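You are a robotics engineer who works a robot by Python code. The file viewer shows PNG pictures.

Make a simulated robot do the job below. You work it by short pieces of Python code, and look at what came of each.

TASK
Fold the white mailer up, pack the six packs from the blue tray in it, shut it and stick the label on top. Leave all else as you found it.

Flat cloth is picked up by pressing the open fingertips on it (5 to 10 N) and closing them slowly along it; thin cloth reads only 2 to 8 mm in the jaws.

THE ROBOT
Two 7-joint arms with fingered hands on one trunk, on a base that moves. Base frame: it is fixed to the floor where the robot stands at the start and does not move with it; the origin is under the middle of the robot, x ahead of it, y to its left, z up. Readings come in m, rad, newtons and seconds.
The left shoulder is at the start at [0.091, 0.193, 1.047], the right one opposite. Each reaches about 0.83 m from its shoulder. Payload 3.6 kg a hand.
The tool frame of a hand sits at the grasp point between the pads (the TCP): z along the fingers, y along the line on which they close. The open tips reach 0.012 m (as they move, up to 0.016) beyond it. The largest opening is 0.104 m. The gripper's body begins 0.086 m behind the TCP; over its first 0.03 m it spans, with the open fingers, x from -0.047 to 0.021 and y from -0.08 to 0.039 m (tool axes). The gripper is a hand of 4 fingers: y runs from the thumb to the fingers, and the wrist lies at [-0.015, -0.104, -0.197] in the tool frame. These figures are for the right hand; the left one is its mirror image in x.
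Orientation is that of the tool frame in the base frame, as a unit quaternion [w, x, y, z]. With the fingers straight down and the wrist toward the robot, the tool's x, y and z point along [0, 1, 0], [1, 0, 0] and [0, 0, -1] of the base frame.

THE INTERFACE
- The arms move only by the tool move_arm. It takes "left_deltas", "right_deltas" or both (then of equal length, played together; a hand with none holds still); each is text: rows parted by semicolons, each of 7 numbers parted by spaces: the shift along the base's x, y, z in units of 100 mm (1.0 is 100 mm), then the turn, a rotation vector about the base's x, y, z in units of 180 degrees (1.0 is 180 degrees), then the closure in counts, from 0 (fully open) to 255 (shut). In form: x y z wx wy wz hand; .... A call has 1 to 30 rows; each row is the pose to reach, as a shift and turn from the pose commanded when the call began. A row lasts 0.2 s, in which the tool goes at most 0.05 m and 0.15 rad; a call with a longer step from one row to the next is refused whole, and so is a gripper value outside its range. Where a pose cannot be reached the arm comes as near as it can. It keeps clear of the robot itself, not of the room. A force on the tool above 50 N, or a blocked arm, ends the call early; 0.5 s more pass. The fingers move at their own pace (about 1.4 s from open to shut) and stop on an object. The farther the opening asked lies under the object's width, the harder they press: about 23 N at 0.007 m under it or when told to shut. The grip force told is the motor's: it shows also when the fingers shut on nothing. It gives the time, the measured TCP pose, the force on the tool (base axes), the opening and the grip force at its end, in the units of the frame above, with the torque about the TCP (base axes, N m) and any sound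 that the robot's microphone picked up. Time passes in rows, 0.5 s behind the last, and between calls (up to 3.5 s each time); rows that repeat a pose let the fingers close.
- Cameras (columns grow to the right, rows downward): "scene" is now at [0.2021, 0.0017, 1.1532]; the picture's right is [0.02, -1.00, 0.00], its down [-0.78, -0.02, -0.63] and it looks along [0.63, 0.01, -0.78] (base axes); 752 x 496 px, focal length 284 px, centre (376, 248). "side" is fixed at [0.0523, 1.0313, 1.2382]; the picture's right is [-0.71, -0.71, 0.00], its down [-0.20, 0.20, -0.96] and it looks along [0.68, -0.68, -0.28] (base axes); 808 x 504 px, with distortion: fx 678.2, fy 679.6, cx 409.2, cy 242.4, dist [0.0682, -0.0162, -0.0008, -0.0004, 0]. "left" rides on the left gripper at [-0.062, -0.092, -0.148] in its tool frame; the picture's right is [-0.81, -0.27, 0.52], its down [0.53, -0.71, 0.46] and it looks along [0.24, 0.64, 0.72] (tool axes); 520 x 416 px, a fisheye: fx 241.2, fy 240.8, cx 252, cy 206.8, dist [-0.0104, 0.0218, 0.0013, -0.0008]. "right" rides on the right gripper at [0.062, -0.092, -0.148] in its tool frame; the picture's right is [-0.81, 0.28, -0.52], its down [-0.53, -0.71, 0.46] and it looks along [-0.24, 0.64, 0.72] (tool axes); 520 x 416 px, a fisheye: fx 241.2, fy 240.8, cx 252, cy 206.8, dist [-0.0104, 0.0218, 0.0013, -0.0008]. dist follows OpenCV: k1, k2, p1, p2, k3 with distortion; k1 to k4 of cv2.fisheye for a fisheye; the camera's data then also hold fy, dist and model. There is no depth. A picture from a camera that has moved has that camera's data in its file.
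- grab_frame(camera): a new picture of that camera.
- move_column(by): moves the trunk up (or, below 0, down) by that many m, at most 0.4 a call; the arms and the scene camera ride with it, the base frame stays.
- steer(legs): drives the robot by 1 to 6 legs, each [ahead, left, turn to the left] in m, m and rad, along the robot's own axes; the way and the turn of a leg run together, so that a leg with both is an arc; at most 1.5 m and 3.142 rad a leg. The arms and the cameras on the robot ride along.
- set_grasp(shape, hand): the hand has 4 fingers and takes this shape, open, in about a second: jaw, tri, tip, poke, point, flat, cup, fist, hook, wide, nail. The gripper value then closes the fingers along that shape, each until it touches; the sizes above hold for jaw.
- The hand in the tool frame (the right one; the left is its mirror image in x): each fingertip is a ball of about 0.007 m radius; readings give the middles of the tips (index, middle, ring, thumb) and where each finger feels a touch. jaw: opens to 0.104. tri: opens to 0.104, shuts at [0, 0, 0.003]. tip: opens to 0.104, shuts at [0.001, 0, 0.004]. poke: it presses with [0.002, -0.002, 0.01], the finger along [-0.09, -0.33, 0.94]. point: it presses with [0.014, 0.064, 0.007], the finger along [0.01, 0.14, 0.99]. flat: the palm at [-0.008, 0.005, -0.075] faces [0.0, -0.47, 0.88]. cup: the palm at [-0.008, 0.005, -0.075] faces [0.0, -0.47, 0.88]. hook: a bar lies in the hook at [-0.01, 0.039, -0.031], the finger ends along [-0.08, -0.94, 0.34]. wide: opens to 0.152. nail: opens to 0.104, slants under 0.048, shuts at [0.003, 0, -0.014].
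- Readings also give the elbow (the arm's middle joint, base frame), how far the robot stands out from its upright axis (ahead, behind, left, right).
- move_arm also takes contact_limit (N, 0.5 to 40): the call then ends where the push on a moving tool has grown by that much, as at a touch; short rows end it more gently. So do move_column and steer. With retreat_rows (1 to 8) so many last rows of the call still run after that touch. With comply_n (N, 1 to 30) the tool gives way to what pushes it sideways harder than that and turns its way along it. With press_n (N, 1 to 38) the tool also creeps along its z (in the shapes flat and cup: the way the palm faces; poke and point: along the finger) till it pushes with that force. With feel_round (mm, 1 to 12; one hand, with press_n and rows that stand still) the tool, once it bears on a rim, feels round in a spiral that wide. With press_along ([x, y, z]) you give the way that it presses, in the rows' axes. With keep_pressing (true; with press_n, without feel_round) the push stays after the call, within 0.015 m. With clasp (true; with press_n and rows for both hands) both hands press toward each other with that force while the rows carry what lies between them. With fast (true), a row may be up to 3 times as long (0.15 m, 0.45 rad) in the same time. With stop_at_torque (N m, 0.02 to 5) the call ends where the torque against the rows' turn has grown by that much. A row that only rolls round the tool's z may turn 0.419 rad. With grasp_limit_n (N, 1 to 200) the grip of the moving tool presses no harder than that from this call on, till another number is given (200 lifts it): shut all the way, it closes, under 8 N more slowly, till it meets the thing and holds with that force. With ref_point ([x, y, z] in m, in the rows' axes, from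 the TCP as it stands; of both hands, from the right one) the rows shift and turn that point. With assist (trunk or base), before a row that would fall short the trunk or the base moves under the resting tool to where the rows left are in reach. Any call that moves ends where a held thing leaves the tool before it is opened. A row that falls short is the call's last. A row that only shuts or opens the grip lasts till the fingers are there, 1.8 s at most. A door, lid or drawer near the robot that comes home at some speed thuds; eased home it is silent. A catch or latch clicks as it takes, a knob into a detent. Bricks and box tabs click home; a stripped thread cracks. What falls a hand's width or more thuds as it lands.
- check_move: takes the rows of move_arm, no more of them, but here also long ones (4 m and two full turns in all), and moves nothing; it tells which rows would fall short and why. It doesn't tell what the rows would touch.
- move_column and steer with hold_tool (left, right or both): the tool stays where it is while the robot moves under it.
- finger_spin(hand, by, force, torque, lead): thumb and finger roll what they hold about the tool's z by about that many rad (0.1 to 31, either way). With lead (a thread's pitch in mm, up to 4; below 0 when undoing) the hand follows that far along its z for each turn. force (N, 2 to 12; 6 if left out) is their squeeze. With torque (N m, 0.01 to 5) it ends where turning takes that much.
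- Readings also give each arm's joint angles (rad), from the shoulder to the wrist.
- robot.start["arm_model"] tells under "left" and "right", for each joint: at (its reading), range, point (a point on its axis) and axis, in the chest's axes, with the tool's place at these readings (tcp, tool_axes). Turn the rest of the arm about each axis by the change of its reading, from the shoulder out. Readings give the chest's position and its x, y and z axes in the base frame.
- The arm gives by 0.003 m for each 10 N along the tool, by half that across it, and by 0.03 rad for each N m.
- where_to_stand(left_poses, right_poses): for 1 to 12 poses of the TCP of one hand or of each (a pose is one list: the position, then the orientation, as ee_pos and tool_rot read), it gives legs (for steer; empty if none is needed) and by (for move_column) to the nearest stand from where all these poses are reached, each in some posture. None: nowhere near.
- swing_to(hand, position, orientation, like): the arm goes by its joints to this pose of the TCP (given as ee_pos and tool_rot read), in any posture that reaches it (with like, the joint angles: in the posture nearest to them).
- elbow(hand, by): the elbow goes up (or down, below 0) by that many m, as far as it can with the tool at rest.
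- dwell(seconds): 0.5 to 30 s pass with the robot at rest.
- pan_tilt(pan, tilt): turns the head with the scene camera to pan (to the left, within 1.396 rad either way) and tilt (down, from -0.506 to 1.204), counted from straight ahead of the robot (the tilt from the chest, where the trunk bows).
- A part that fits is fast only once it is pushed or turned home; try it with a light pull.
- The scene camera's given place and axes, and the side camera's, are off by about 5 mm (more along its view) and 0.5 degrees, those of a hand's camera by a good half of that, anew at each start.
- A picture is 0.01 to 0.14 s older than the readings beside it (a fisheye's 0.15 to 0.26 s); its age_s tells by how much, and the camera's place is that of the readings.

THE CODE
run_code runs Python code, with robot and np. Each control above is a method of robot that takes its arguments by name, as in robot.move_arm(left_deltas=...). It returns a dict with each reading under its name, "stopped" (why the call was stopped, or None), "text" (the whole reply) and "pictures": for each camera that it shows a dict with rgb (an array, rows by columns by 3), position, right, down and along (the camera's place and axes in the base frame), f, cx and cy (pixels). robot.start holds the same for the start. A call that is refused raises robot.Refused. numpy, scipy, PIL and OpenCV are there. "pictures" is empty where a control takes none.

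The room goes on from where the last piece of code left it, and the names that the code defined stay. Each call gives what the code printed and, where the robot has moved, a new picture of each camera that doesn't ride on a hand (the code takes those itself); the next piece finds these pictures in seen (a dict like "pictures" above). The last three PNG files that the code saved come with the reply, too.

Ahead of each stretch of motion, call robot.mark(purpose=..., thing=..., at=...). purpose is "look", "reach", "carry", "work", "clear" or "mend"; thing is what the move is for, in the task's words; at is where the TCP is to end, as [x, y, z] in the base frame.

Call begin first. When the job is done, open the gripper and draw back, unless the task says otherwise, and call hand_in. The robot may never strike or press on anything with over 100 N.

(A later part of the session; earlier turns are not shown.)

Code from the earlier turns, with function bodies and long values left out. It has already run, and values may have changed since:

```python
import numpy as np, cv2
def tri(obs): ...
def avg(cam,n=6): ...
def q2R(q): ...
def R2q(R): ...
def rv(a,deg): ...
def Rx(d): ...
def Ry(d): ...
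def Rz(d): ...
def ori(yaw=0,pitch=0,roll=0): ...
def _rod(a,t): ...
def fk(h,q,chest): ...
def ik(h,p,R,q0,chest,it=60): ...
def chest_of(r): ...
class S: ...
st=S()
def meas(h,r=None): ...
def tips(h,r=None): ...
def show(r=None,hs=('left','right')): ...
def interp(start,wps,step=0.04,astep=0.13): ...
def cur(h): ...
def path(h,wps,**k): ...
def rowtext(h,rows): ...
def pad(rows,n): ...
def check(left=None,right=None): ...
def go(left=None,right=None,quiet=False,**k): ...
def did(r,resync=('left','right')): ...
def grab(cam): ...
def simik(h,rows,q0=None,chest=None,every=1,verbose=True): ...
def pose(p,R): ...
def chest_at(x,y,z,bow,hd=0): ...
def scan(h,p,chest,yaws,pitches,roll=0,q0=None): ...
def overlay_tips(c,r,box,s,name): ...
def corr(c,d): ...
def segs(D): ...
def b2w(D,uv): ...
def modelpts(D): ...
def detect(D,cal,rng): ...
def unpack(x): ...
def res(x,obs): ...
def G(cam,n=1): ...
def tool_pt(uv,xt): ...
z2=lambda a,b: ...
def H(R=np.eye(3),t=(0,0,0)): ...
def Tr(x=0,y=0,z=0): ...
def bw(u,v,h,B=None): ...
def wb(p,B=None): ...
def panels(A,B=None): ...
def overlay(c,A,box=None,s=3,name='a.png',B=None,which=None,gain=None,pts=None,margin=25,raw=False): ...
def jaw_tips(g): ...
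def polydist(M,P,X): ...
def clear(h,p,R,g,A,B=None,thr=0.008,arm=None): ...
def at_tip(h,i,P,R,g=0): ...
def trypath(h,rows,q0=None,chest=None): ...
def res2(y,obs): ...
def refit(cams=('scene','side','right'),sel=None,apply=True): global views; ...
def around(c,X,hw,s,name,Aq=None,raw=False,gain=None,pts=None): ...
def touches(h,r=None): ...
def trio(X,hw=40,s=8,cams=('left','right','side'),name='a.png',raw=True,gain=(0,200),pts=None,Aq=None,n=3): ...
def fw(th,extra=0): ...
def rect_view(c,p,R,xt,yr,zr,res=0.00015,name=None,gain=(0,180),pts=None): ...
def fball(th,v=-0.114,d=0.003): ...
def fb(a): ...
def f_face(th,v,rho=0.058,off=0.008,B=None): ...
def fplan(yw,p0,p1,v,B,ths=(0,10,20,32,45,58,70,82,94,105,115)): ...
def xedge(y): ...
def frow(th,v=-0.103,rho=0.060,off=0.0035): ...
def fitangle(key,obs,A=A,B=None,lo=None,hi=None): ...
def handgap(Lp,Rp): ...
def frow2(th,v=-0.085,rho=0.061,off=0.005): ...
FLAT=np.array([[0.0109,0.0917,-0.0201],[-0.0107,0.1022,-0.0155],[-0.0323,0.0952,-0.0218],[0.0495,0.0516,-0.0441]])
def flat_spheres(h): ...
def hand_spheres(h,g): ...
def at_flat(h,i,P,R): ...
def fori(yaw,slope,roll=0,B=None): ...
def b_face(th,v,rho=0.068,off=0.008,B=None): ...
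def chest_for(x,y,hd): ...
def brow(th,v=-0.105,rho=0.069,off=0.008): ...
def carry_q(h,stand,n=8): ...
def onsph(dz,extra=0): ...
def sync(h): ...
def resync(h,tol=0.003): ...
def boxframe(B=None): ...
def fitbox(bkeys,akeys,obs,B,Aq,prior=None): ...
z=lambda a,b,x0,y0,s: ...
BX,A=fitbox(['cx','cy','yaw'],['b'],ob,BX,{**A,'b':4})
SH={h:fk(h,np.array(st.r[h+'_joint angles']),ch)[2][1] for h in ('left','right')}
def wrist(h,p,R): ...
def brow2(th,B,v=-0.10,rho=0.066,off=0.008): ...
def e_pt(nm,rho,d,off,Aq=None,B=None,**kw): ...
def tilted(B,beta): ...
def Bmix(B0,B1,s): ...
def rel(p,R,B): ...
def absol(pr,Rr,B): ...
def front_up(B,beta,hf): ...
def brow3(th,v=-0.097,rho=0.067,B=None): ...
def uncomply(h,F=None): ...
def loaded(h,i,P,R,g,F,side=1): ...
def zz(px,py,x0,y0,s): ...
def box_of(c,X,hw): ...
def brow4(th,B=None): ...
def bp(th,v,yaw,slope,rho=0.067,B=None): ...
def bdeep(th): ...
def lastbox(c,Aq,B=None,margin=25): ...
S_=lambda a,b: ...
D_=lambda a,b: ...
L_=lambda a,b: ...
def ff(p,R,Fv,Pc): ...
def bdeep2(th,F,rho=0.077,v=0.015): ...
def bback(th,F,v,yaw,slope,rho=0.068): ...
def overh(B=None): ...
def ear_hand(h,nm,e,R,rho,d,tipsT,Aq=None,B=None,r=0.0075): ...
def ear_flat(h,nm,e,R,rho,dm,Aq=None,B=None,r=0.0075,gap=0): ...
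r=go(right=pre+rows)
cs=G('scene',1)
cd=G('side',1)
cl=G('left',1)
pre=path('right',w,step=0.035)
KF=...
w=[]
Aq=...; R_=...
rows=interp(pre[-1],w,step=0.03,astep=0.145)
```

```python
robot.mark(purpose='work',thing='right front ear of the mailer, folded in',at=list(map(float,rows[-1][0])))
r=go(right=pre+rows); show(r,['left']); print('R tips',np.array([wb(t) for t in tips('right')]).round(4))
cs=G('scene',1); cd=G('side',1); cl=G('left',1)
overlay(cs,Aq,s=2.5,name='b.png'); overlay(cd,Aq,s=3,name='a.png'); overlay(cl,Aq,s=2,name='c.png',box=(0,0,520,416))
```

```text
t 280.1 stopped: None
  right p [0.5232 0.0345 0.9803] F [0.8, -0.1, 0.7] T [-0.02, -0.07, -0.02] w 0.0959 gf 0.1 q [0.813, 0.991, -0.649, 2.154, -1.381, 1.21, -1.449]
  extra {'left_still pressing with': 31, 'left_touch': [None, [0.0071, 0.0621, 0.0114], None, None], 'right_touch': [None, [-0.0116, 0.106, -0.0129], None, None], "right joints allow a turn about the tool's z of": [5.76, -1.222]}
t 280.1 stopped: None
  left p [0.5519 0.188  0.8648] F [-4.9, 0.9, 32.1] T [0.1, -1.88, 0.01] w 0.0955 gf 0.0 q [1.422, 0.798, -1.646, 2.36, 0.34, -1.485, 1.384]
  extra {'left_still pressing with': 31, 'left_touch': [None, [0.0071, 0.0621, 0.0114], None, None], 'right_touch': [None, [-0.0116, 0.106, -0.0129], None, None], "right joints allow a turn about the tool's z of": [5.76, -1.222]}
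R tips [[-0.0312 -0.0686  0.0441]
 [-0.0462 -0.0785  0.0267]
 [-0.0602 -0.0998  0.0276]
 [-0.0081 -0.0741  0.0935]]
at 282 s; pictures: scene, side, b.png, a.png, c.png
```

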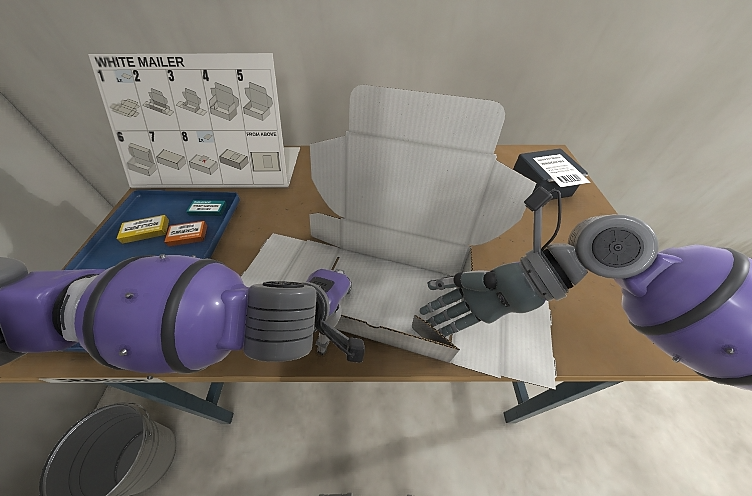

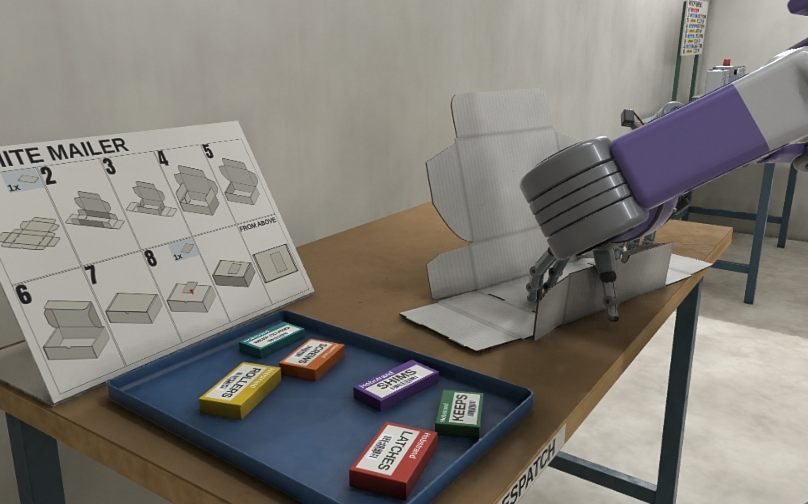

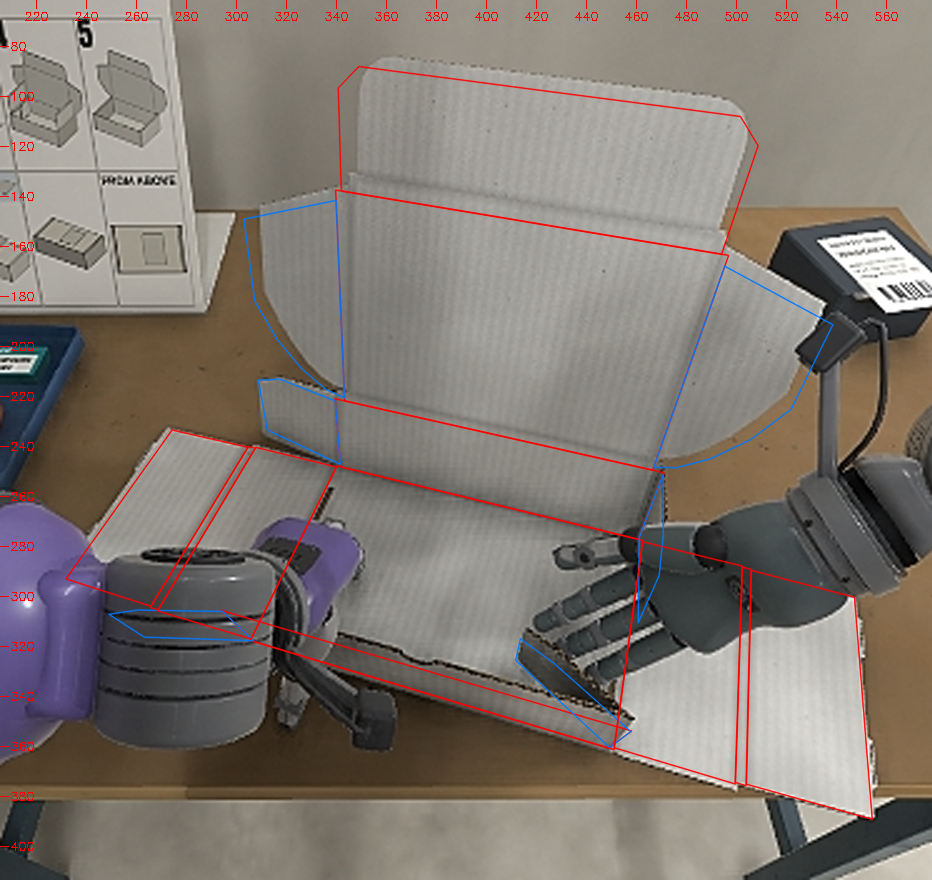

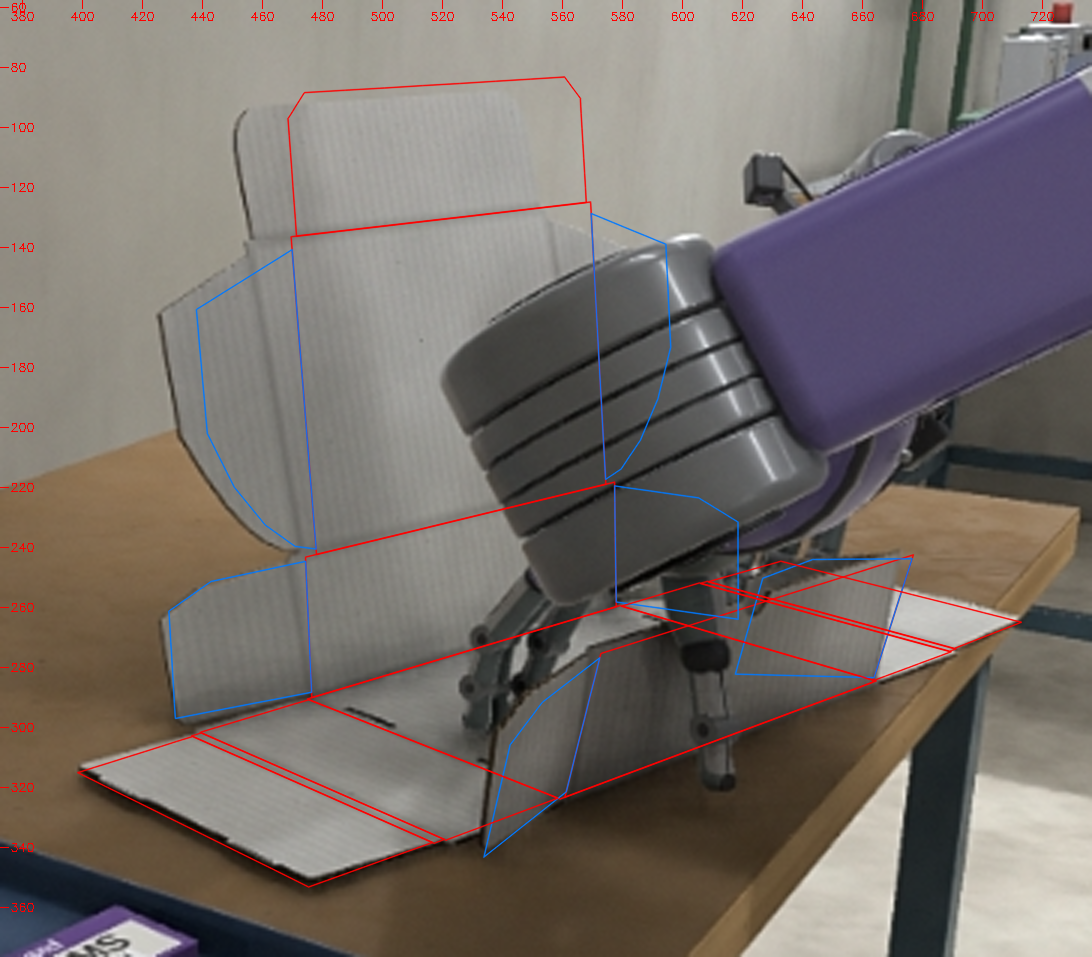

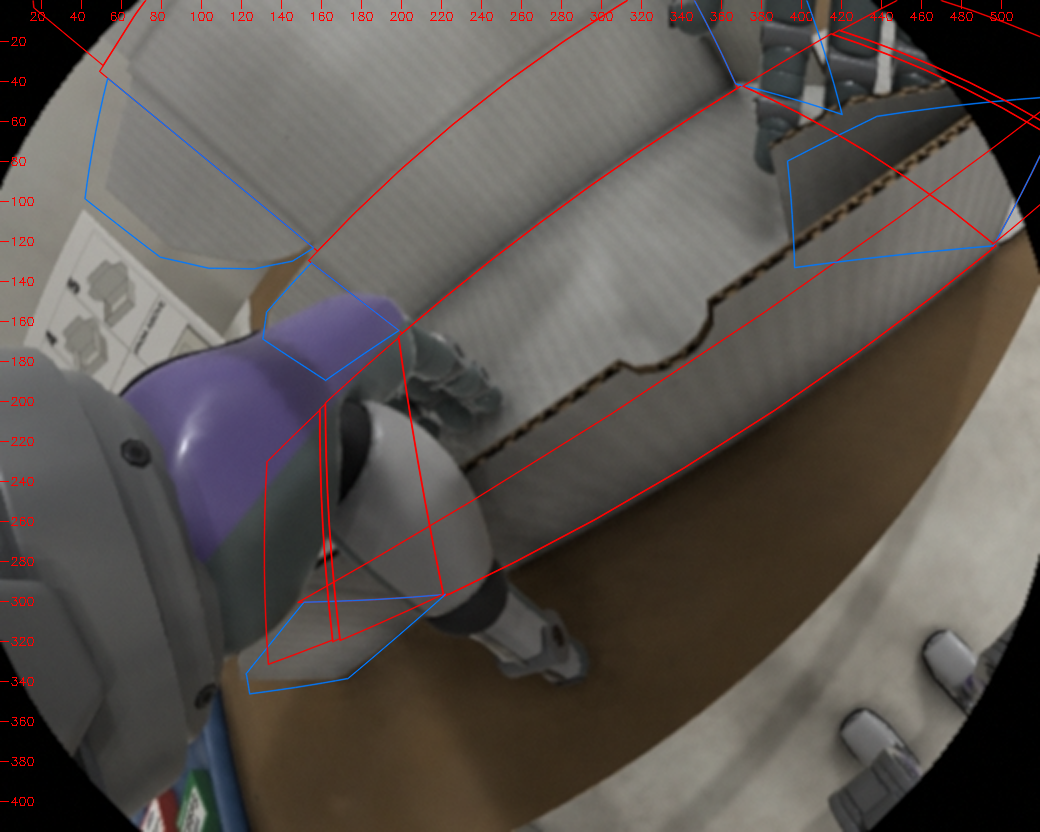

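```python
xs,ys=lastbox(cs,Aq); xd,yd=lastbox(cd,Aq)
obs=[(cs,'efr',3,S_(523,630)),(cs,'efr',4,S_(516,660)),(cs,'f',1,S_(632,719)),(cs,'lid',1,S_(725,232)),(cs,'lid',2,S_(349,174)),(cs,'b',1,S_(662,468)),(cs,'ir',3,S_(873,818)),(cs,'ir',2,S_(856,598)),(cs,'il',2,S_(171,430)),
(cd,'lid',2,D_(246,241)),(cd,'f',2,D_(585,650)),(cd,'f',1,D_(900,552)),(cd,'ebl',3,D_(160,622)),(cd,'il',3,D_(309,884)),(cl,'efr',3,(386,73.5))]
Bn,An=fitbox(['cx','cy','yaw'],['b','lid','f','efr'],obs,BX,Aq)
A.update(b=An['b'],lid=An['lid'],f=An['f'],efr=0.575*An['efr'])
w=[]
for e,yw,sl,dm,rl in [(136,-73,49,0.06,-29),(116,-78,44,0.051,-22),(96,-82,39,0.048,-16),(76,-86,33,0.05,-9)]:
    R_=fori(yw,sl,rl); p_,_=ear_flat('right','efr',e,R_,0.022,dm); w.append((p_,R_,0))
R1=fori(-86,26); R2=fori(-80,24)
w+=[(at_flat('right',2,bw(-0.02,-0.172,0.038),R1),R1,0),(at_flat('right',2,bw(0.07,-0.165,0.05),R2),R2,0),(at_flat('right',2,bw(0.118,-0.152,0.054),R2),R2,0)]
w+=[bp(68,-0.122,-80,22,0.058),bp(76,-0.113,-80,22,0.058),bp(83,-0.113,-80,22,0.058),bp(88,-0.113,-80,22,0.058),bp(91,-0.113,-80,22,0.058),bp(87,-0.116,-80,22,0.058),bp(80,-0.128,-80,22,0.058),(at_flat('right',2,bw(0.105,-0.17,0.056),R2),R2,0)]
rows=path('right',w,step=0.035,astep=0.145)
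for i,(p_,R_,g_) in enumerate(rows): print(i,wb(p_+R_@FLAT[2]).round(3),clear('right',p_,R_,0,A,thr=0.008),np.linalg.norm(wrist('right',p_,R_)-SH['right']).round(3))
print(trypath('right',rows)[0])
```

```text
{'cx': 0.6145, 'cy': 0.0997, 'yaw': -6.1869} {'b': 77.5, 'lid': -5.2, 'f': 84.1, 'efr': 149.4} [ 0.6 -0.6  0.7 -1.   0.1 -0.1  0.1  1.   1.7  0.2  0.5 -1.3 -0.8  0.3 -1.1 -0.5 -0.1 -0.   0.3  0.9  1.3 -0.8  0.4 -0.7  0.1 -2.6 -0.1  1.1 -0.2  1.9]
0 [-0.055 -0.112  0.027] middle/efr:-7 ring/efr:-7 0.341
1 [-0.055 -0.122  0.027] index/efr:-3 middle/efr:-8 ring/efr:-8 0.341
2 [-0.056 -0.132  0.028] index/efr:-8 middle/efr:-8 ring/efr:-8 0.34
3 [-0.058 -0.14   0.028] index/efr:-8 middle/efr:-6 ring/efr:-0 thumb/ebr:2 0.342
4 [-0.059 -0.147  0.028] index/efr:-7 middle/efr:-8 ring/efr:8 0.344
5 [-0.061 -0.155  0.028] index/efr:2 middle/efr:2 0.348
6 [-0.063 -0.163  0.029]  0.352
7 [-0.042 -0.168  0.033]  0.38
8 [-0.02  -0.172  0.038]  0.407
9 [ 0.01  -0.17   0.042]  0.436
10 [ 0.04  -0.167  0.046]  0.466
11 [ 0.07  -0.165  0.05 ]  0.498
12 [ 0.094 -0.159  0.052]  0.516
13 [ 0.118 -0.152  0.054]  0.535
14 [ 0.116 -0.122  0.051]  0.534
15 [ 0.108 -0.113  0.054] ring/b:1 ring/ebr:3 0.524
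16 [ 0.101 -0.113  0.057] ring/b:-6 ring/ebr:-4 ring/lid:6 ring/dr:6 0.517
17 [ 0.096 -0.113  0.058] ring/b:-7 ring/ebr:-6 ring/lid:6 ring/dr:6 0.512
18 [ 0.093 -0.113  0.058] middle/b:6 ring/b:-4 middle/ebr:8 ring/ebr:-5 ring/lid:7 ring/dr:6 0.509
19 [ 0.097 -0.116  0.058] ring/b:-8 ring/ebr:-8 ring/lid:7 ring/dr:7 0.513
20 [ 0.104 -0.128  0.056] ring/b:-3 ring/ebr:-3 0.522
21 [ 0.105 -0.149  0.056]  0.524
22 [ 0.105 -0.17   0.056]  0.527
err 0.000 0.0 margin [1.19 1.19 1.96 0.37 1.54 0.58 1.14] elb [ 0.45 -0.35  1.06]
at 282 s; pictures: none, as the robot has not moved
```

```python
BX.update(cx=Bn['cx'],cy=Bn['cy'],yaw=Bn['yaw']); A.update(b=84,lid=-4,f=85)
NE=np.array([-1,-0.2085,0])/np.hypot(1,0.2085)   # out of the table's front edge
def edge_pt(v,dist,h,B=None):
    "point on the box line v=const that is dist in front of the table's edge"
    a=bw(0,v,h,B); b=bw(-1,v,h,B)-a; s0=(a-[0.483,0,0])@NE; return a+b*(dist-s0)/(b@NE)
Rc=fori(-86,15,-6)
hover=at_flat('right',0,edge_pt(-0.283,0.033,0.02),Rc); print(wb(edge_pt(-0.283,0.033,0.02)),wb(edge_pt(-0.283,0.0,0.02)))
rows2=interp(rows[-1],[(at_flat('right',2,bw(0.05,-0.22,0.056),R2),R2,0),(hover,Rc,0)],step=0.04)
print(len(rows),len(rows2),trypath('right',rows+rows2)[0],[clear('right',p_,R_,0,A,thr=0.01) for p_,R_,g_ in rows2],wrist('right',hover,Rc))
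robot.mark(purpose='work',thing='back wall of the mailer, set upright',at=list(map(float,rows[18][0])))
r=go(right=rows)
if not r['stopped']:
    robot.mark(purpose='reach',thing='right side panel of the mailer',at=list(map(float,hover)))
    r=go(right=rows2); resync('right')
print('R tips',np.array([wb(t) for t in tips('right')]).round(4))
cs=G('scene',2); cd=G('side',1); cl=G('left',1); cr=G('right',2)
overlay(cs,A,s=2.5,name='b.png'); overlay(cd,A,s=3,name='a.png'); 
E=[np.array([0.483-0.2085*y_,y_,0.850]) for y_ in np.arange(-0.3,0.1,0.02)]
overlay(cr,A,s=2.5,name='c.png',box=(100,0,520,330),pts=E)
```

```text
[-0.0997 -0.283   0.02  ] [-0.065 -0.283  0.02 ]
23 8 err 0.000 0.0 margin [0.43 1.14 1.96 0.37 1.54 0.58 0.46] elb [ 0.27 -0.45  1.16] ['', '', '', '', '', '', '', 'middle/table:7 ring/table:7'] [ 0.4498 -0.4264  0.9336]
t 287.8 stopped: None
  right p [ 0.7338 -0.0992  1.0057] F [-0.3, -1.2, 0.5] T [-0.01, -0.01, 0.0] w 0.0959 gf 0.0 q [0.932, 0.887, -0.52, 1.215, -0.787, 1.429, -1.634]
  extra {'left_still pressing with': 31, 'left_touch': [None, [0.0071, 0.062, 0.0106], None, [-0.0114, -0.0229, -0.0652]], "right joints allow a turn about the tool's z of": [0.698, -1.571]}
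t 289.9 stopped: None
  right p [ 0.4646 -0.2038  0.9599] F [-0.2, -0.9, 0.1] T [-0.02, 0.02, 0.01] w 0.0959 gf 0.0 q [-0.663, 1.171, 0.274, 1.724, -0.304, 1.36, -2.433]
  extra {'left_still pressing with': 31, 'left_touch': [None, [0.0065, 0.0621, 0.0117], None, [-0.0109, -0.022, -0.065]], "right joints allow a turn about the tool's z of": [1.222, -1.396]}
   right tracking [-0.0003  0.0011  0.002 ] 0.36
R tips [[-0.0976 -0.2825  0.0167]
 [-0.1207 -0.2748  0.0082]
 [-0.1425 -0.2848  0.015 ]
 [-0.0678 -0.3221  0.0399]]
at 290 s; pictures: scene, side, b.png, a.png, c.png
```

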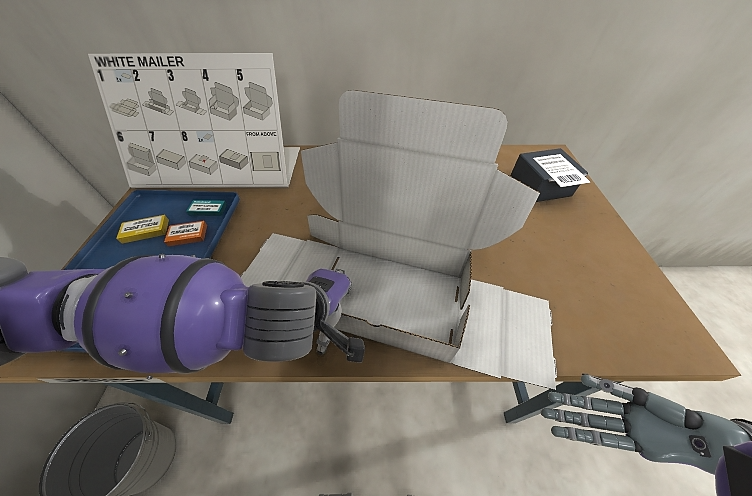

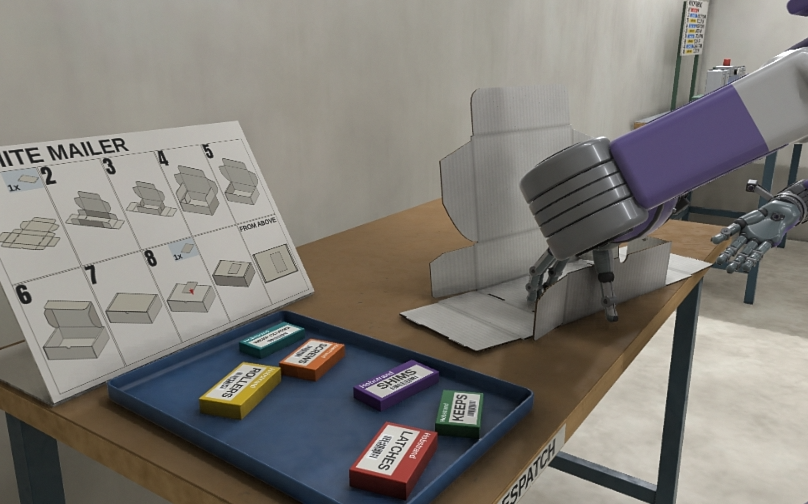

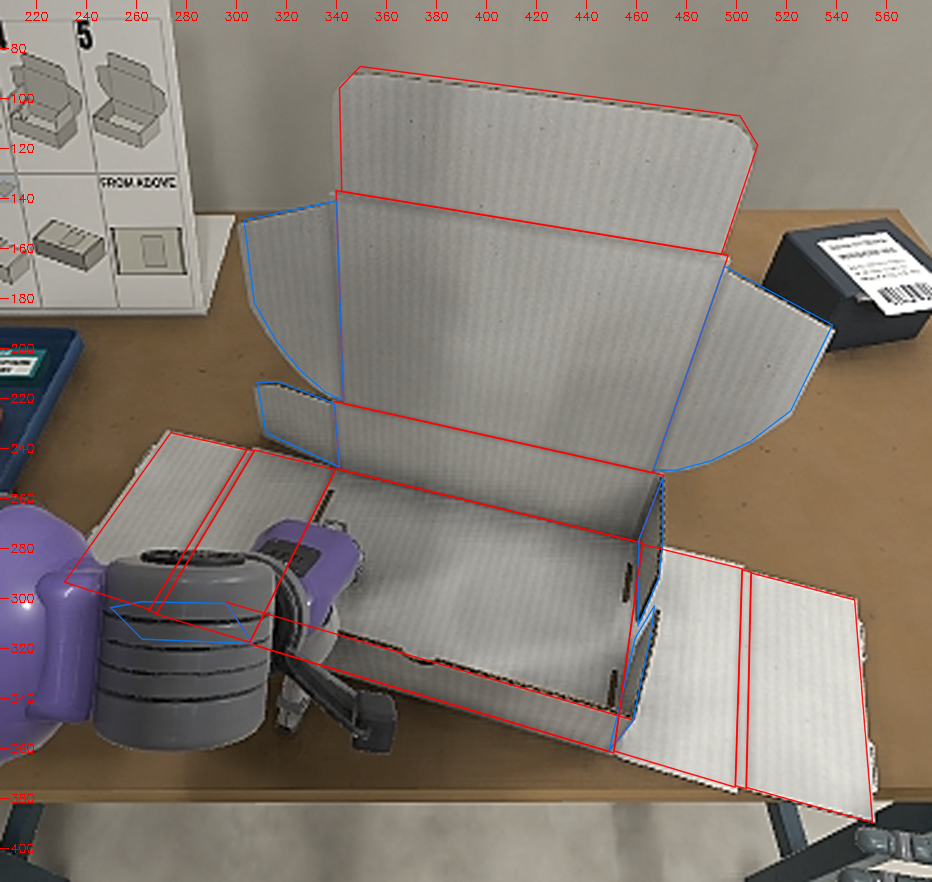

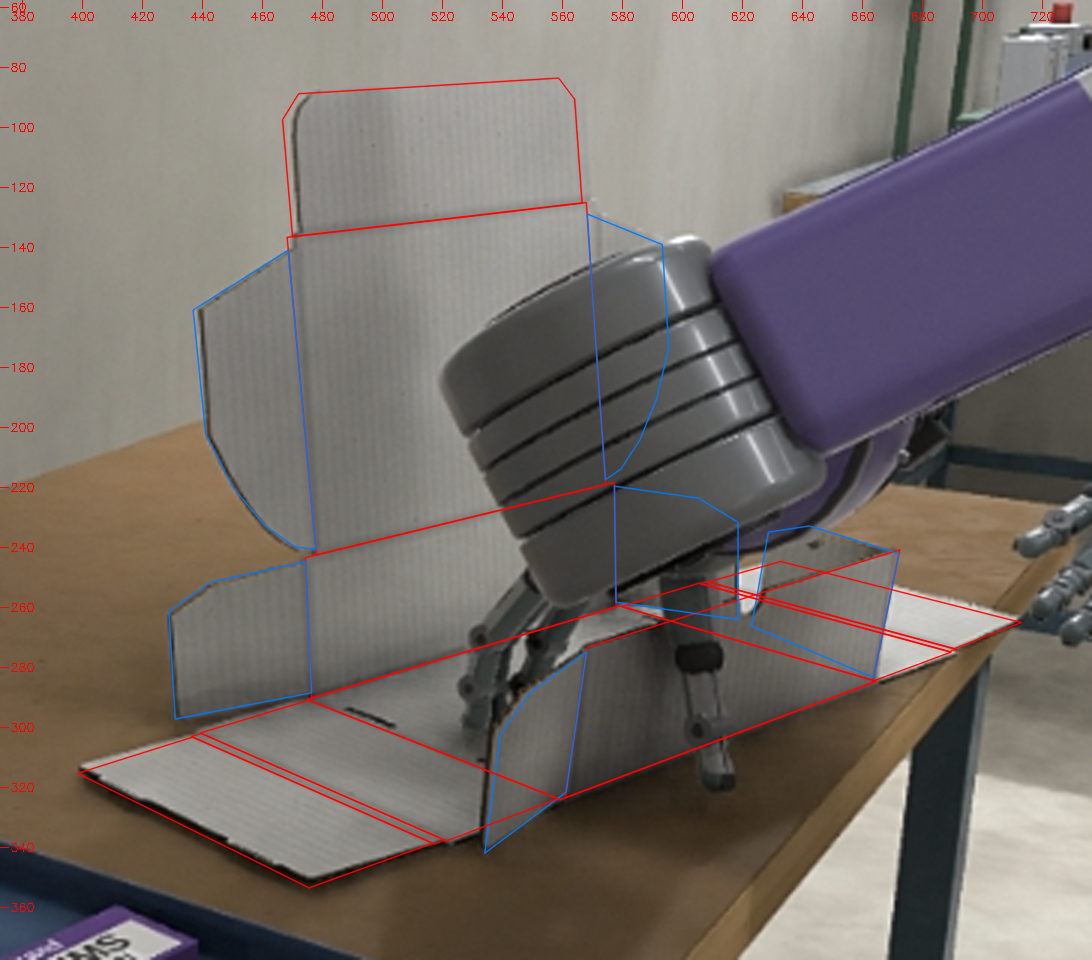

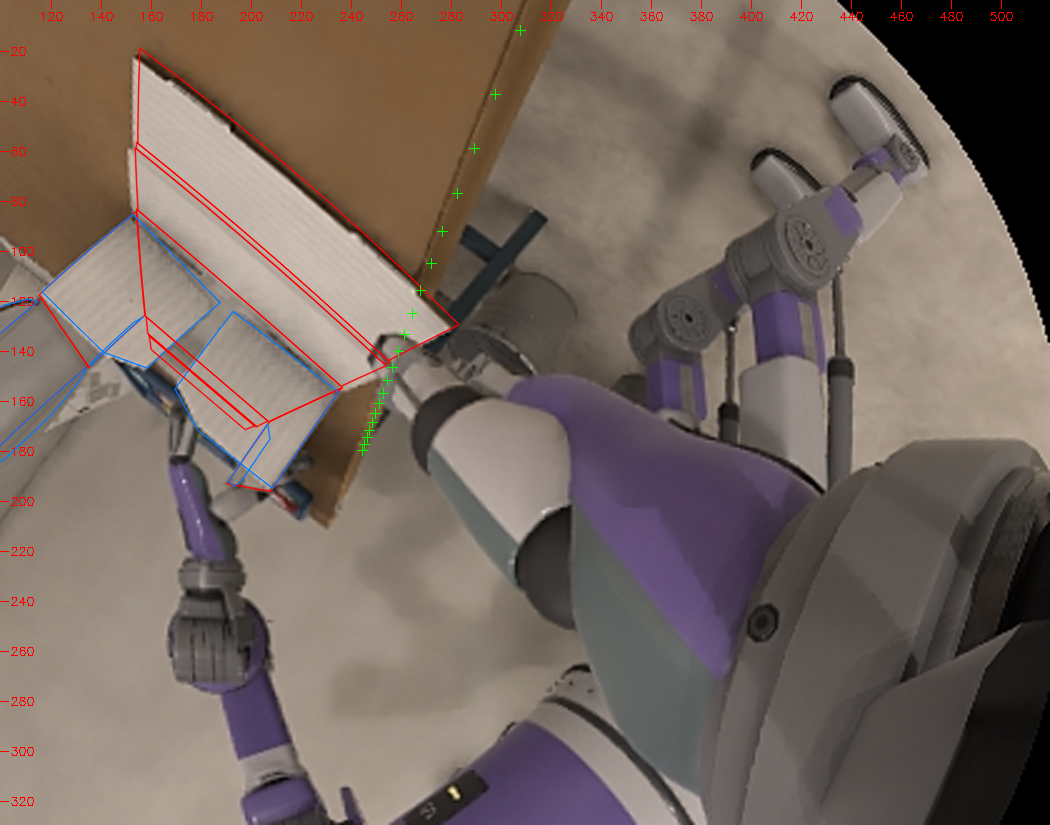

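```python
TR=np.array(st.r['right_fingertips']); print(TR-FLAT)
def chain_M(sd,gam,phi,B=None): return panels({**A,'s'+sd:gam,'t'+sd:phi},B)['i'+sd][0]
def chain_pt(sd,gam,phi,s,u,off,B=None): return (chain_M(sd,gam,phi,B)@[u,(1 if sd=='l' else -1)*s,off,1])[:3]
def chain_flat(gam,phi,R,s,u,r=0.0075):
    M=chain_M('r',gam,phi); T=TR[:3]@R.T; rel_=(T-T[1])@M[:3,:3]
    lead=max(q[2] for q in rel_ if u+q[0]>-0.084)
    return chain_pt('r',gam,phi,s,u,-0.0015-r-lead)-T[1]
Rc=fori(-86,16,-13)
def idx(P,R): return P-R@TR[0]
w=[(idx(edge_pt(-0.283,0.032,-0.002),Rc),Rc,0),(idx(edge_pt(-0.283,0.028,-0.0145),Rc),Rc,0),(idx(edge_pt(-0.283,0.017,-0.015),Rc),Rc,0),(idx(edge_pt(-0.283,0.0105,-0.014),Rc),Rc,0),
   (idx(edge_pt(-0.2825,0.0100,-0.004),Rc),Rc,0),(idx(edge_pt(-0.281,0.008,0.010),Rc),Rc,0),(idx(edge_pt(-0.277,0.0,0.024),Rc),Rc,0)]
rowsA=path('right',w,step=0.03)
for p_,R_,g_ in rowsA: print([wb(p_+R_@t).round(3).tolist() for t in TR],[round(float((p_+R_@t-[0.483,0,0])@NE),3) for t in TR])
w=[]
for gam,phi,yw,sl,rl,s_,u_ in [(17,6,-86,15,-11,0.052,-0.078),(26,8,-86,14,-8,0.05,-0.066),(37,9,-85,14,-5,0.05,-0.058),(48,10,-85,14,-2,0.05,-0.055),(59,11,-84,14,0,0.05,-0.055),(70,12,-84,15,0,0.05,-0.055),(80,13,-83,16,0,0.05,-0.055),(88,16,-83,17,0,0.05,-0.055)]:
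    R_=fori(yw,sl,rl); p_=chain_flat(gam,phi,R_,s_,u_); w.append((p_,R_,0))
    print(gam,phi,wb(p_+R_@TR[1]).round(3),clear('right',p_,R_,0,{**A,'sr':gam,'tr':phi},thr=0.008),np.linalg.norm(wrist('right',p_,R_)-SH['right']).round(3))
rowsB=interp(rowsA[-1],w,step=0.035); print(len(rowsA),len(rowsB),trypath('right',rowsA+rowsB)[0])
```

```text
[[ 0.0014  0.0043 -0.0034]
 [-0.0001  0.0043 -0.0032]
 [-0.0003 -0.0006  0.0016]
 [-0.009   0.0041 -0.0033]]
[[-0.099, -0.283, -0.002], [-0.121, -0.276, -0.013], [-0.143, -0.287, -0.009], [-0.07, -0.321, 0.025]] [0.032, 0.051, 0.075, 0.017]
[[-0.094, -0.283, -0.014], [-0.117, -0.276, -0.026], [-0.139, -0.287, -0.021], [-0.066, -0.321, 0.012]] [0.028, 0.047, 0.071, 0.013]
[[-0.083, -0.283, -0.015], [-0.105, -0.276, -0.026], [-0.127, -0.287, -0.022], [-0.055, -0.321, 0.012]] [0.017, 0.036, 0.06, 0.002]
[[-0.076, -0.283, -0.014], [-0.098, -0.276, -0.025], [-0.12, -0.287, -0.021], [-0.048, -0.321, 0.013]] [0.01, 0.03, 0.054, -0.005]
[[-0.076, -0.282, -0.004], [-0.098, -0.276, -0.015], [-0.12, -0.286, -0.011], [-0.047, -0.321, 0.023]] [0.01, 0.029, 0.053, -0.005]
[[-0.074, -0.281, 0.01], [-0.096, -0.274, -0.001], [-0.118, -0.285, 0.003], [-0.046, -0.319, 0.037]] [0.008, 0.027, 0.051, -0.007]
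[[-0.067, -0.277, 0.024], [-0.089, -0.27, 0.013], [-0.111, -0.281, 0.017], [-0.039, -0.315, 0.051]] [-0.0, 0.019, 0.043, -0.015]
17 6 [-0.078 -0.268  0.031] index/ir:-4 middle/ir:3 0.44
26 8 [-0.066 -0.257  0.055] index/ir:-3 middle/ir:-0 ring/ir:8 0.43
37 9 [-0.058 -0.242  0.081] index/ir:-3 middle/ir:-3 ring/ir:5 0.414
48 10 [-0.055 -0.223  0.101] index/ir:1 middle/ir:-2 ring/ir:7 0.395
59 11 [-0.055 -0.202  0.117] index/ir:4 middle/ir:-1 0.379
70 12 [-0.055 -0.177  0.128] index/ir:6 middle/ir:-0 0.359
80 13 [-0.055 -0.153  0.134] middle/ir:1 0.347
88 16 [-0.055 -0.132  0.135] middle/ir:2 0.335
7 8 err 0.000 0.0 margin [0.62 1.24 2.12 0.36 2.38 0.55 0.48] elb [ 0.31 -0.44  1.15]
at 290 s; pictures: none, as the robot has not moved
```

```python
robot.mark(purpose='work',thing='right side of the mailer, folded up',at=list(map(float,rowsB[-1][0])))
r=go(right=rowsA); print('R tips',np.array([wb(t) for t in tips('right')]).round(4))
cs=G('scene',1); cr=G('right',1)
Aq={**A,'sr':11,'tr':5}
overlay(cs,Aq,s=4,name='b.png',box=(420,260,640,450)); overlay(cr,Aq,s=2.5,name='c.png',box=(100,0,420,250))
```

```text
t 291.8 stopped: None
  right p [ 0.4876 -0.2     0.9643] F [0.3, -0.8, -1.1] T [-0.02, 0.07, 0.0] w 0.0959 gf 0.0 q [-0.504, 1.199, 0.187, 1.682, -0.326, 1.363, -2.471]
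  extra {'left_still pressing with': 31, 'left_touch': [None, [0.0073, 0.0623, 0.0111], None, None], 'right_touch': [[0.0133, 0.0928, -0.0202], None, None, None], "right joints allow a turn about the tool's z of": [1.222, -1.571]}
R tips [[-0.0671 -0.2777  0.0222]
 [-0.0882 -0.2692  0.0124]
 [-0.1103 -0.2798  0.0167]
 [-0.0378 -0.3145  0.0504]]
at 293 s; pictures: scene, side, b.png, c.png
```

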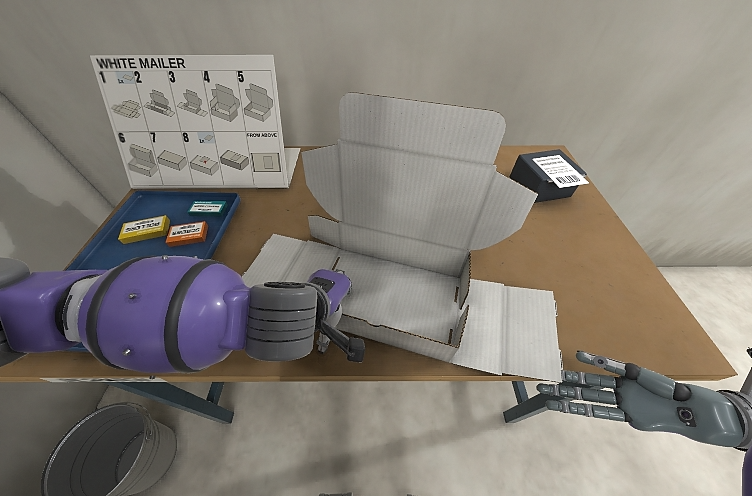

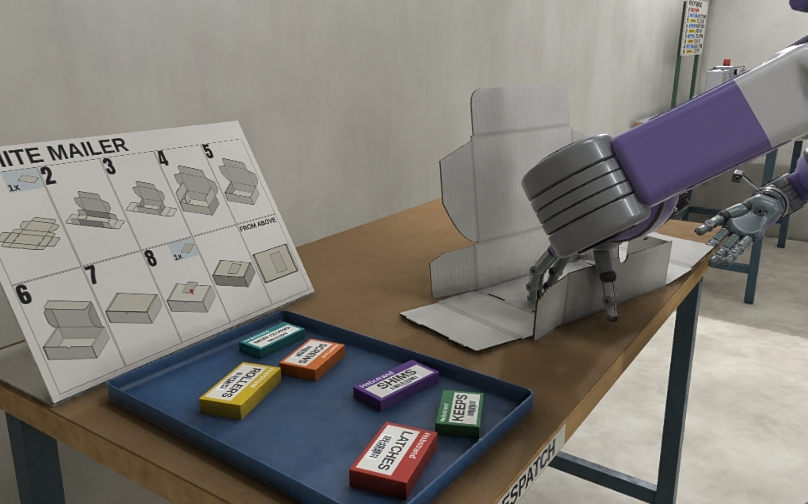

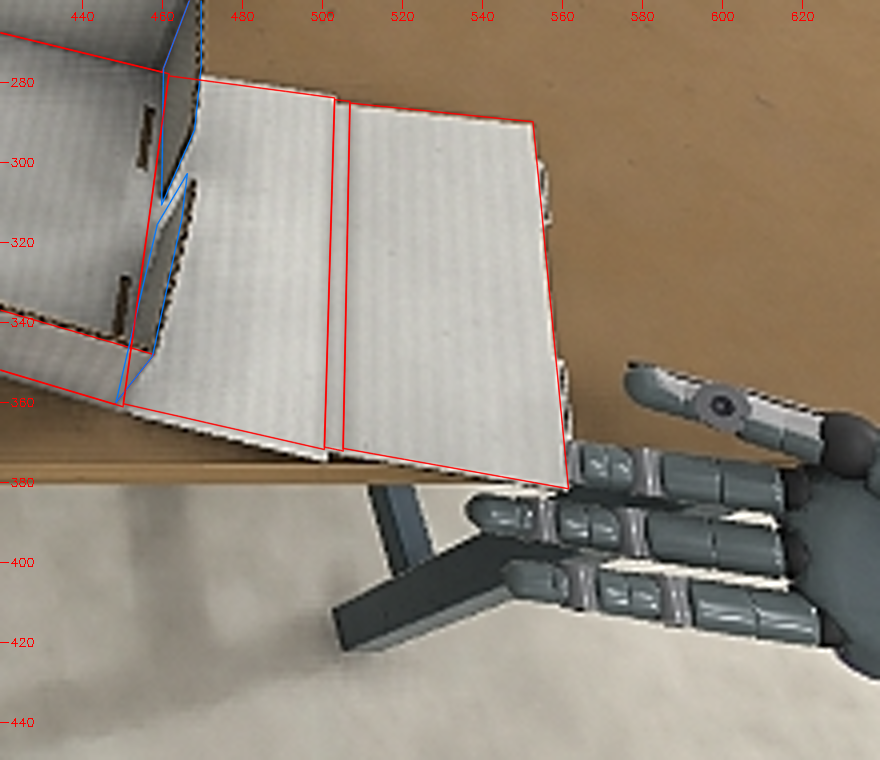

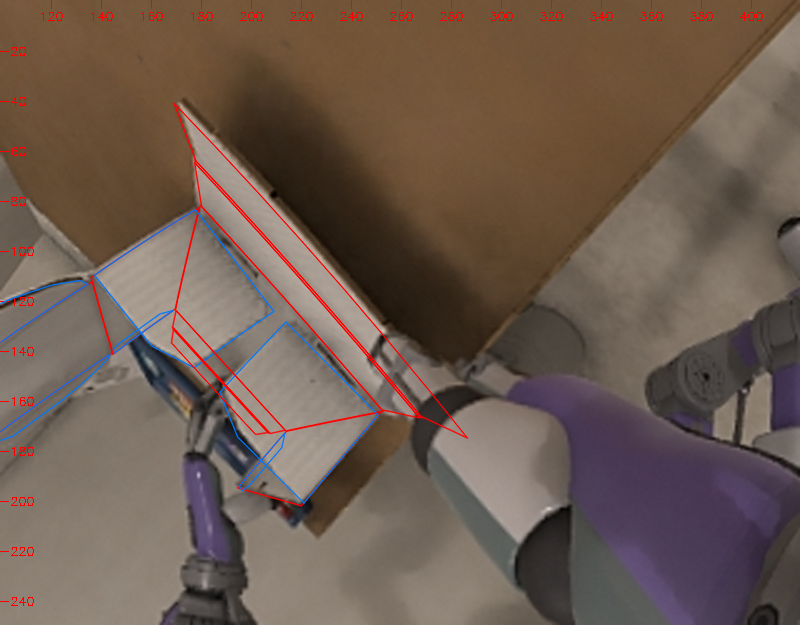

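```python
r=go(right=rowsB); show(r,['left']); print('R tips',np.array([wb(t) for t in tips('right')]).round(4))
cs=G('scene',1); cr=G('right',1); cl=G('left',1); cd=G('side',1)
Aq={**A,'sr':88,'tr':16,'ebr':88,'efr':88}
overlay(cs,Aq,s=4,name='b.png',box=(380,220,600,400)); overlay(cl,Aq,s=3,name='c.png',box=(250,0,520,200)); overlay(cd,Aq,s=5,name='a.png',box=(560,150,760,300))
```

```text
t 297.4 stopped: None
  right p [ 0.5555 -0.0631  1.0883] F [-0.7, -1.8, -0.2] T [-0.1, 0.02, 0.01] w 0.0 gf 0.0 q [-0.586, 1.497, 0.454, 2.157, -0.093, 0.845, -2.046]
  extra {'left_still pressing with': 31, 'left_touch': [None, [0.0072, 0.0623, 0.0111], None, None], 'right_touch': [None, [-0.0071, 0.1127, -0.0187], None, None], "right joints allow a turn about the tool's z of": [1.745, -1.571]}
t 297.4 stopped: None
  left p [0.5519 0.188  0.8644] F [-2.4, 0.5, 32.0] T [0.16, -1.95, 0.07] w 0.0951 gf 0.1 q [1.417, 0.798, -1.649, 2.353, 0.335, -1.48, 1.386]
  extra {'left_still pressing with': 31, 'left_touch': [None, [0.0072, 0.0623, 0.0111], None, None], 'right_touch': [None, [-0.0071, 0.1127, -0.0187], None, None], "right joints allow a turn about the tool's z of": [1.745, -1.571]}
R tips [[-0.0319 -0.135   0.1448]
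 [-0.0553 -0.13    0.1348]
 [-0.0777 -0.1402  0.1433]
 [ 0.0007 -0.174   0.1641]]
at 300 s; pictures: scene, side, b.png, c.png, a.png
```

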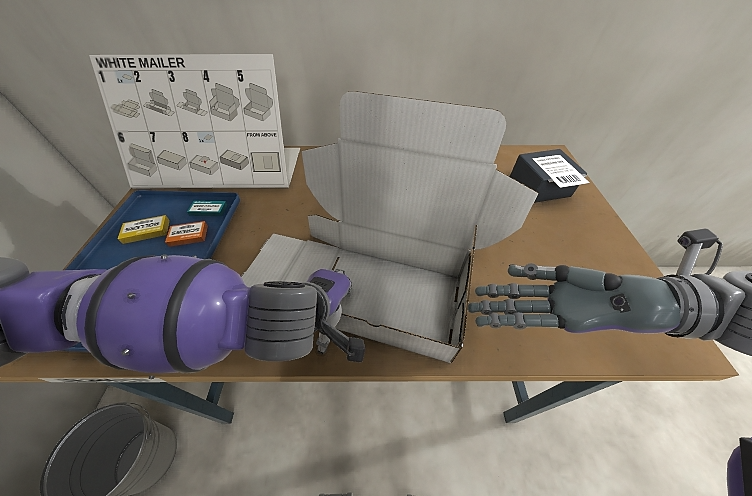

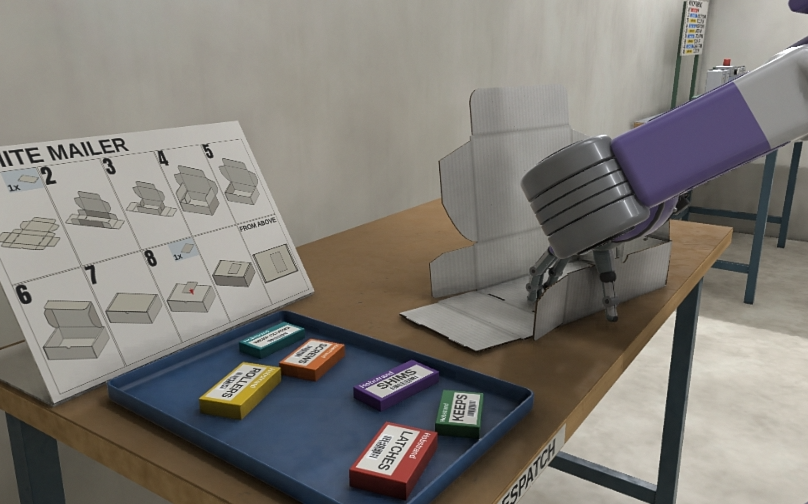

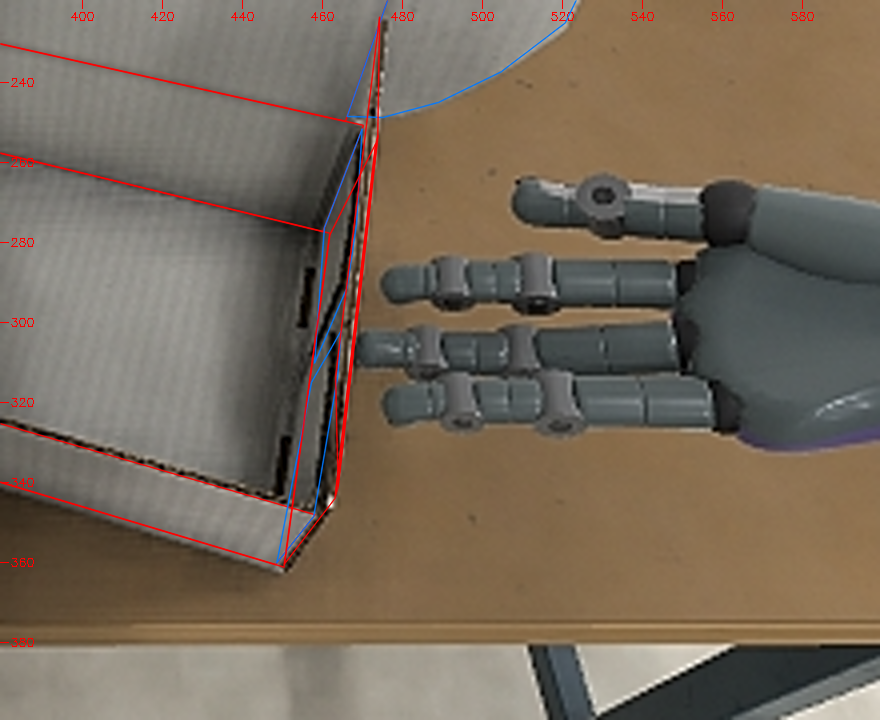

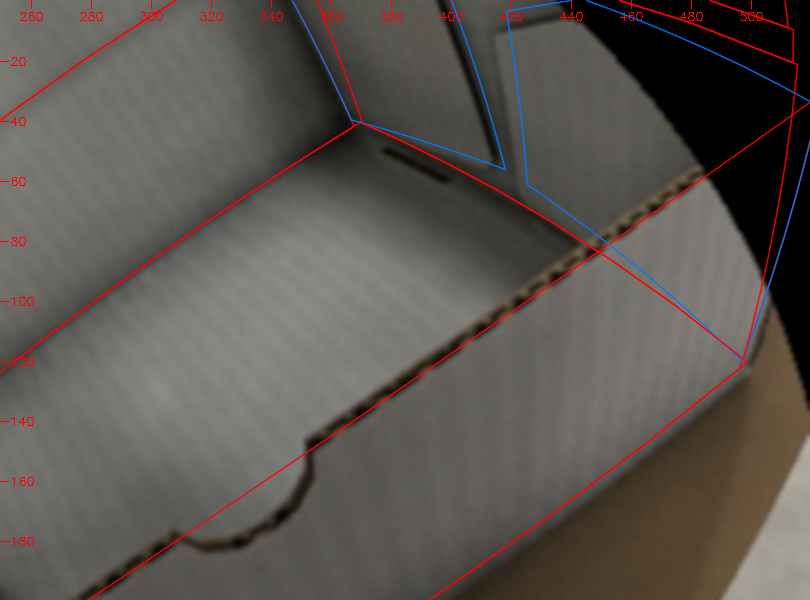

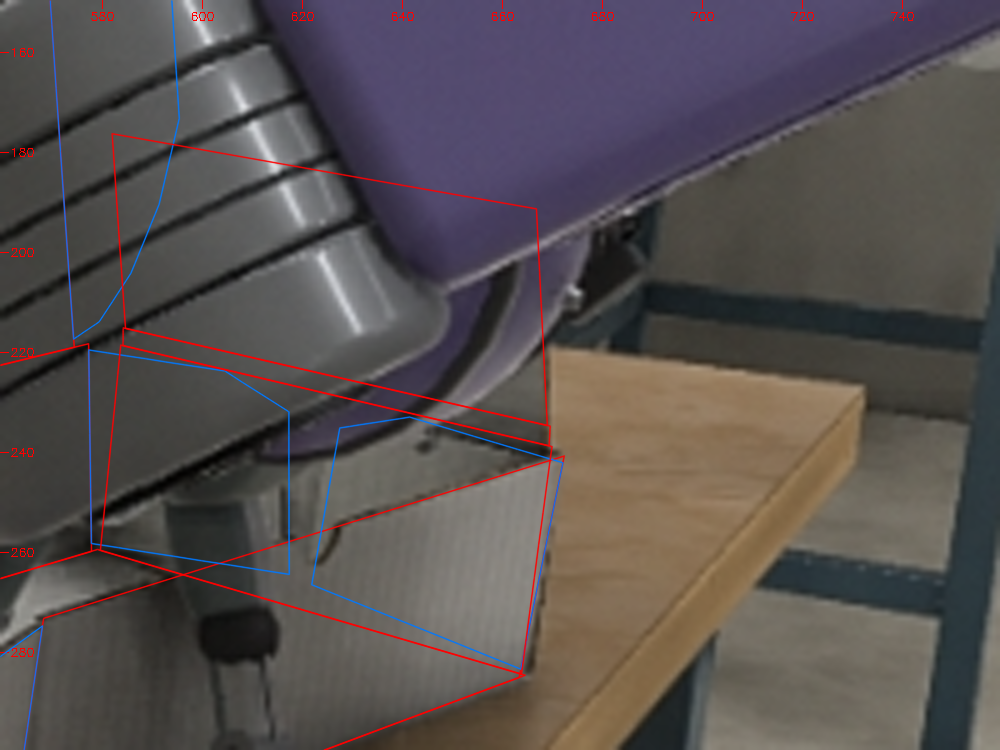

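```python
w=[]
for gam,phi,yw,sl in [(90,24,-83,18),(90.5,36,-82,20),(90.5,48,-82,23),(90.5,60,-81,26),(90.5,72,-80,29),(90.5,84,-79,32),(90.5,95,-78,35),(90.5,104,-78,37)]:
    R_=fori(yw,sl,0); p_=chain_flat(gam,phi,R_,0.05,-0.05); w.append((p_,R_,0))
    print(gam,phi,wb(p_+R_@TR[1]).round(3),clear('right',p_,R_,0,{**A,'sr':gam,'tr':phi},thr=0.008),np.linalg.norm(wrist('right',p_,R_)-SH['right']).round(3))
rows=path('right',w,step=0.035); print(len(rows),trypath('right',rows)[0])
robot.mark(purpose='work',thing='right inner wall of the mailer, bent over',at=list(map(float,rows[-1][0])))
r=go(right=rows); show(r,['left']); print('R tips',np.array([wb(t) for t in tips('right')]).round(4))
cs=G('scene',1); cr=G('right',1); cl=G('left',1); cd=G('side',1)
Aq={**A,'sr':90,'tr':102,'ebr':90,'efr':90}
overlay(cs,Aq,s=4,name='b.png',box=(380,220,600,400)); overlay(cl,Aq,s=3,name='c.png',box=(250,0,520,200)); overlay(cd,Aq,s=5,name='a.png',box=(560,150,760,300))
```

```text
90 24 [-0.05  -0.12   0.134] middle/ir:3 0.333
90.5 36 [-0.05  -0.108  0.13 ] middle/ir:4 0.33
90.5 48 [-0.05  -0.098  0.124] middle/ir:4 0.322
90.5 60 [-0.05  -0.09   0.116] middle/ir:5 0.32
90.5 72 [-0.05  -0.083  0.107] middle/ir:5 0.319
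90.5 84 [-0.05  -0.079  0.097] middle/ir:6 0.319
90.5 95 [-0.05  -0.077  0.087] middle/ir:6 0.32
90.5 104 [-0.05  -0.076  0.078] middle/ir:6 0.318
8 err 0.000 0.0 margin [0.51 0.55 2.11 0.29 2.75 1.21 0.84] elb [ 0.47 -0.39  1.27]
t 302.7 stopped: None
  right p [0.5672 0.0287 1.0403] F [-0.5, -0.7, 1.3] T [0.09, 0.03, 0.02] w 0.0 gf 0.1 q [-0.656, 2.012, 0.476, 2.224, 0.068, 0.435, -2.098]
  extra {'left_still pressing with': 31, 'left_touch': [None, [0.0067, 0.0619, 0.0117], None, None], 'right_touch': [None, [-0.0139, 0.113, -0.0167], None, None], "right joints allow a turn about the tool's z of": [2.094, -0.524]}
t 302.7 stopped: None
  left p [0.5519 0.1883 0.864 ] F [-2.6, 0.3, 30.6] T [0.11, -1.88, 0.05] w 0.0944 gf 0.1 q [1.417, 0.796, -1.648, 2.351, 0.337, -1.478, 1.384]
  extra {'left_still pressing with': 31, 'left_touch': [None, [0.0067, 0.0619, 0.0117], None, None], 'right_touch': [None, [-0.0139, 0.113, -0.0167], None, None], "right joints allow a turn about the tool's z of": [2.094, -0.524]}
R tips [[-0.0272 -0.0755  0.0909]
 [-0.0505 -0.0742  0.0814]
 [-0.07   -0.0842  0.0908]
 [ 0.0077 -0.1014  0.1242]]
at 305 s; pictures: scene, side, b.png, c.png, a.png
```

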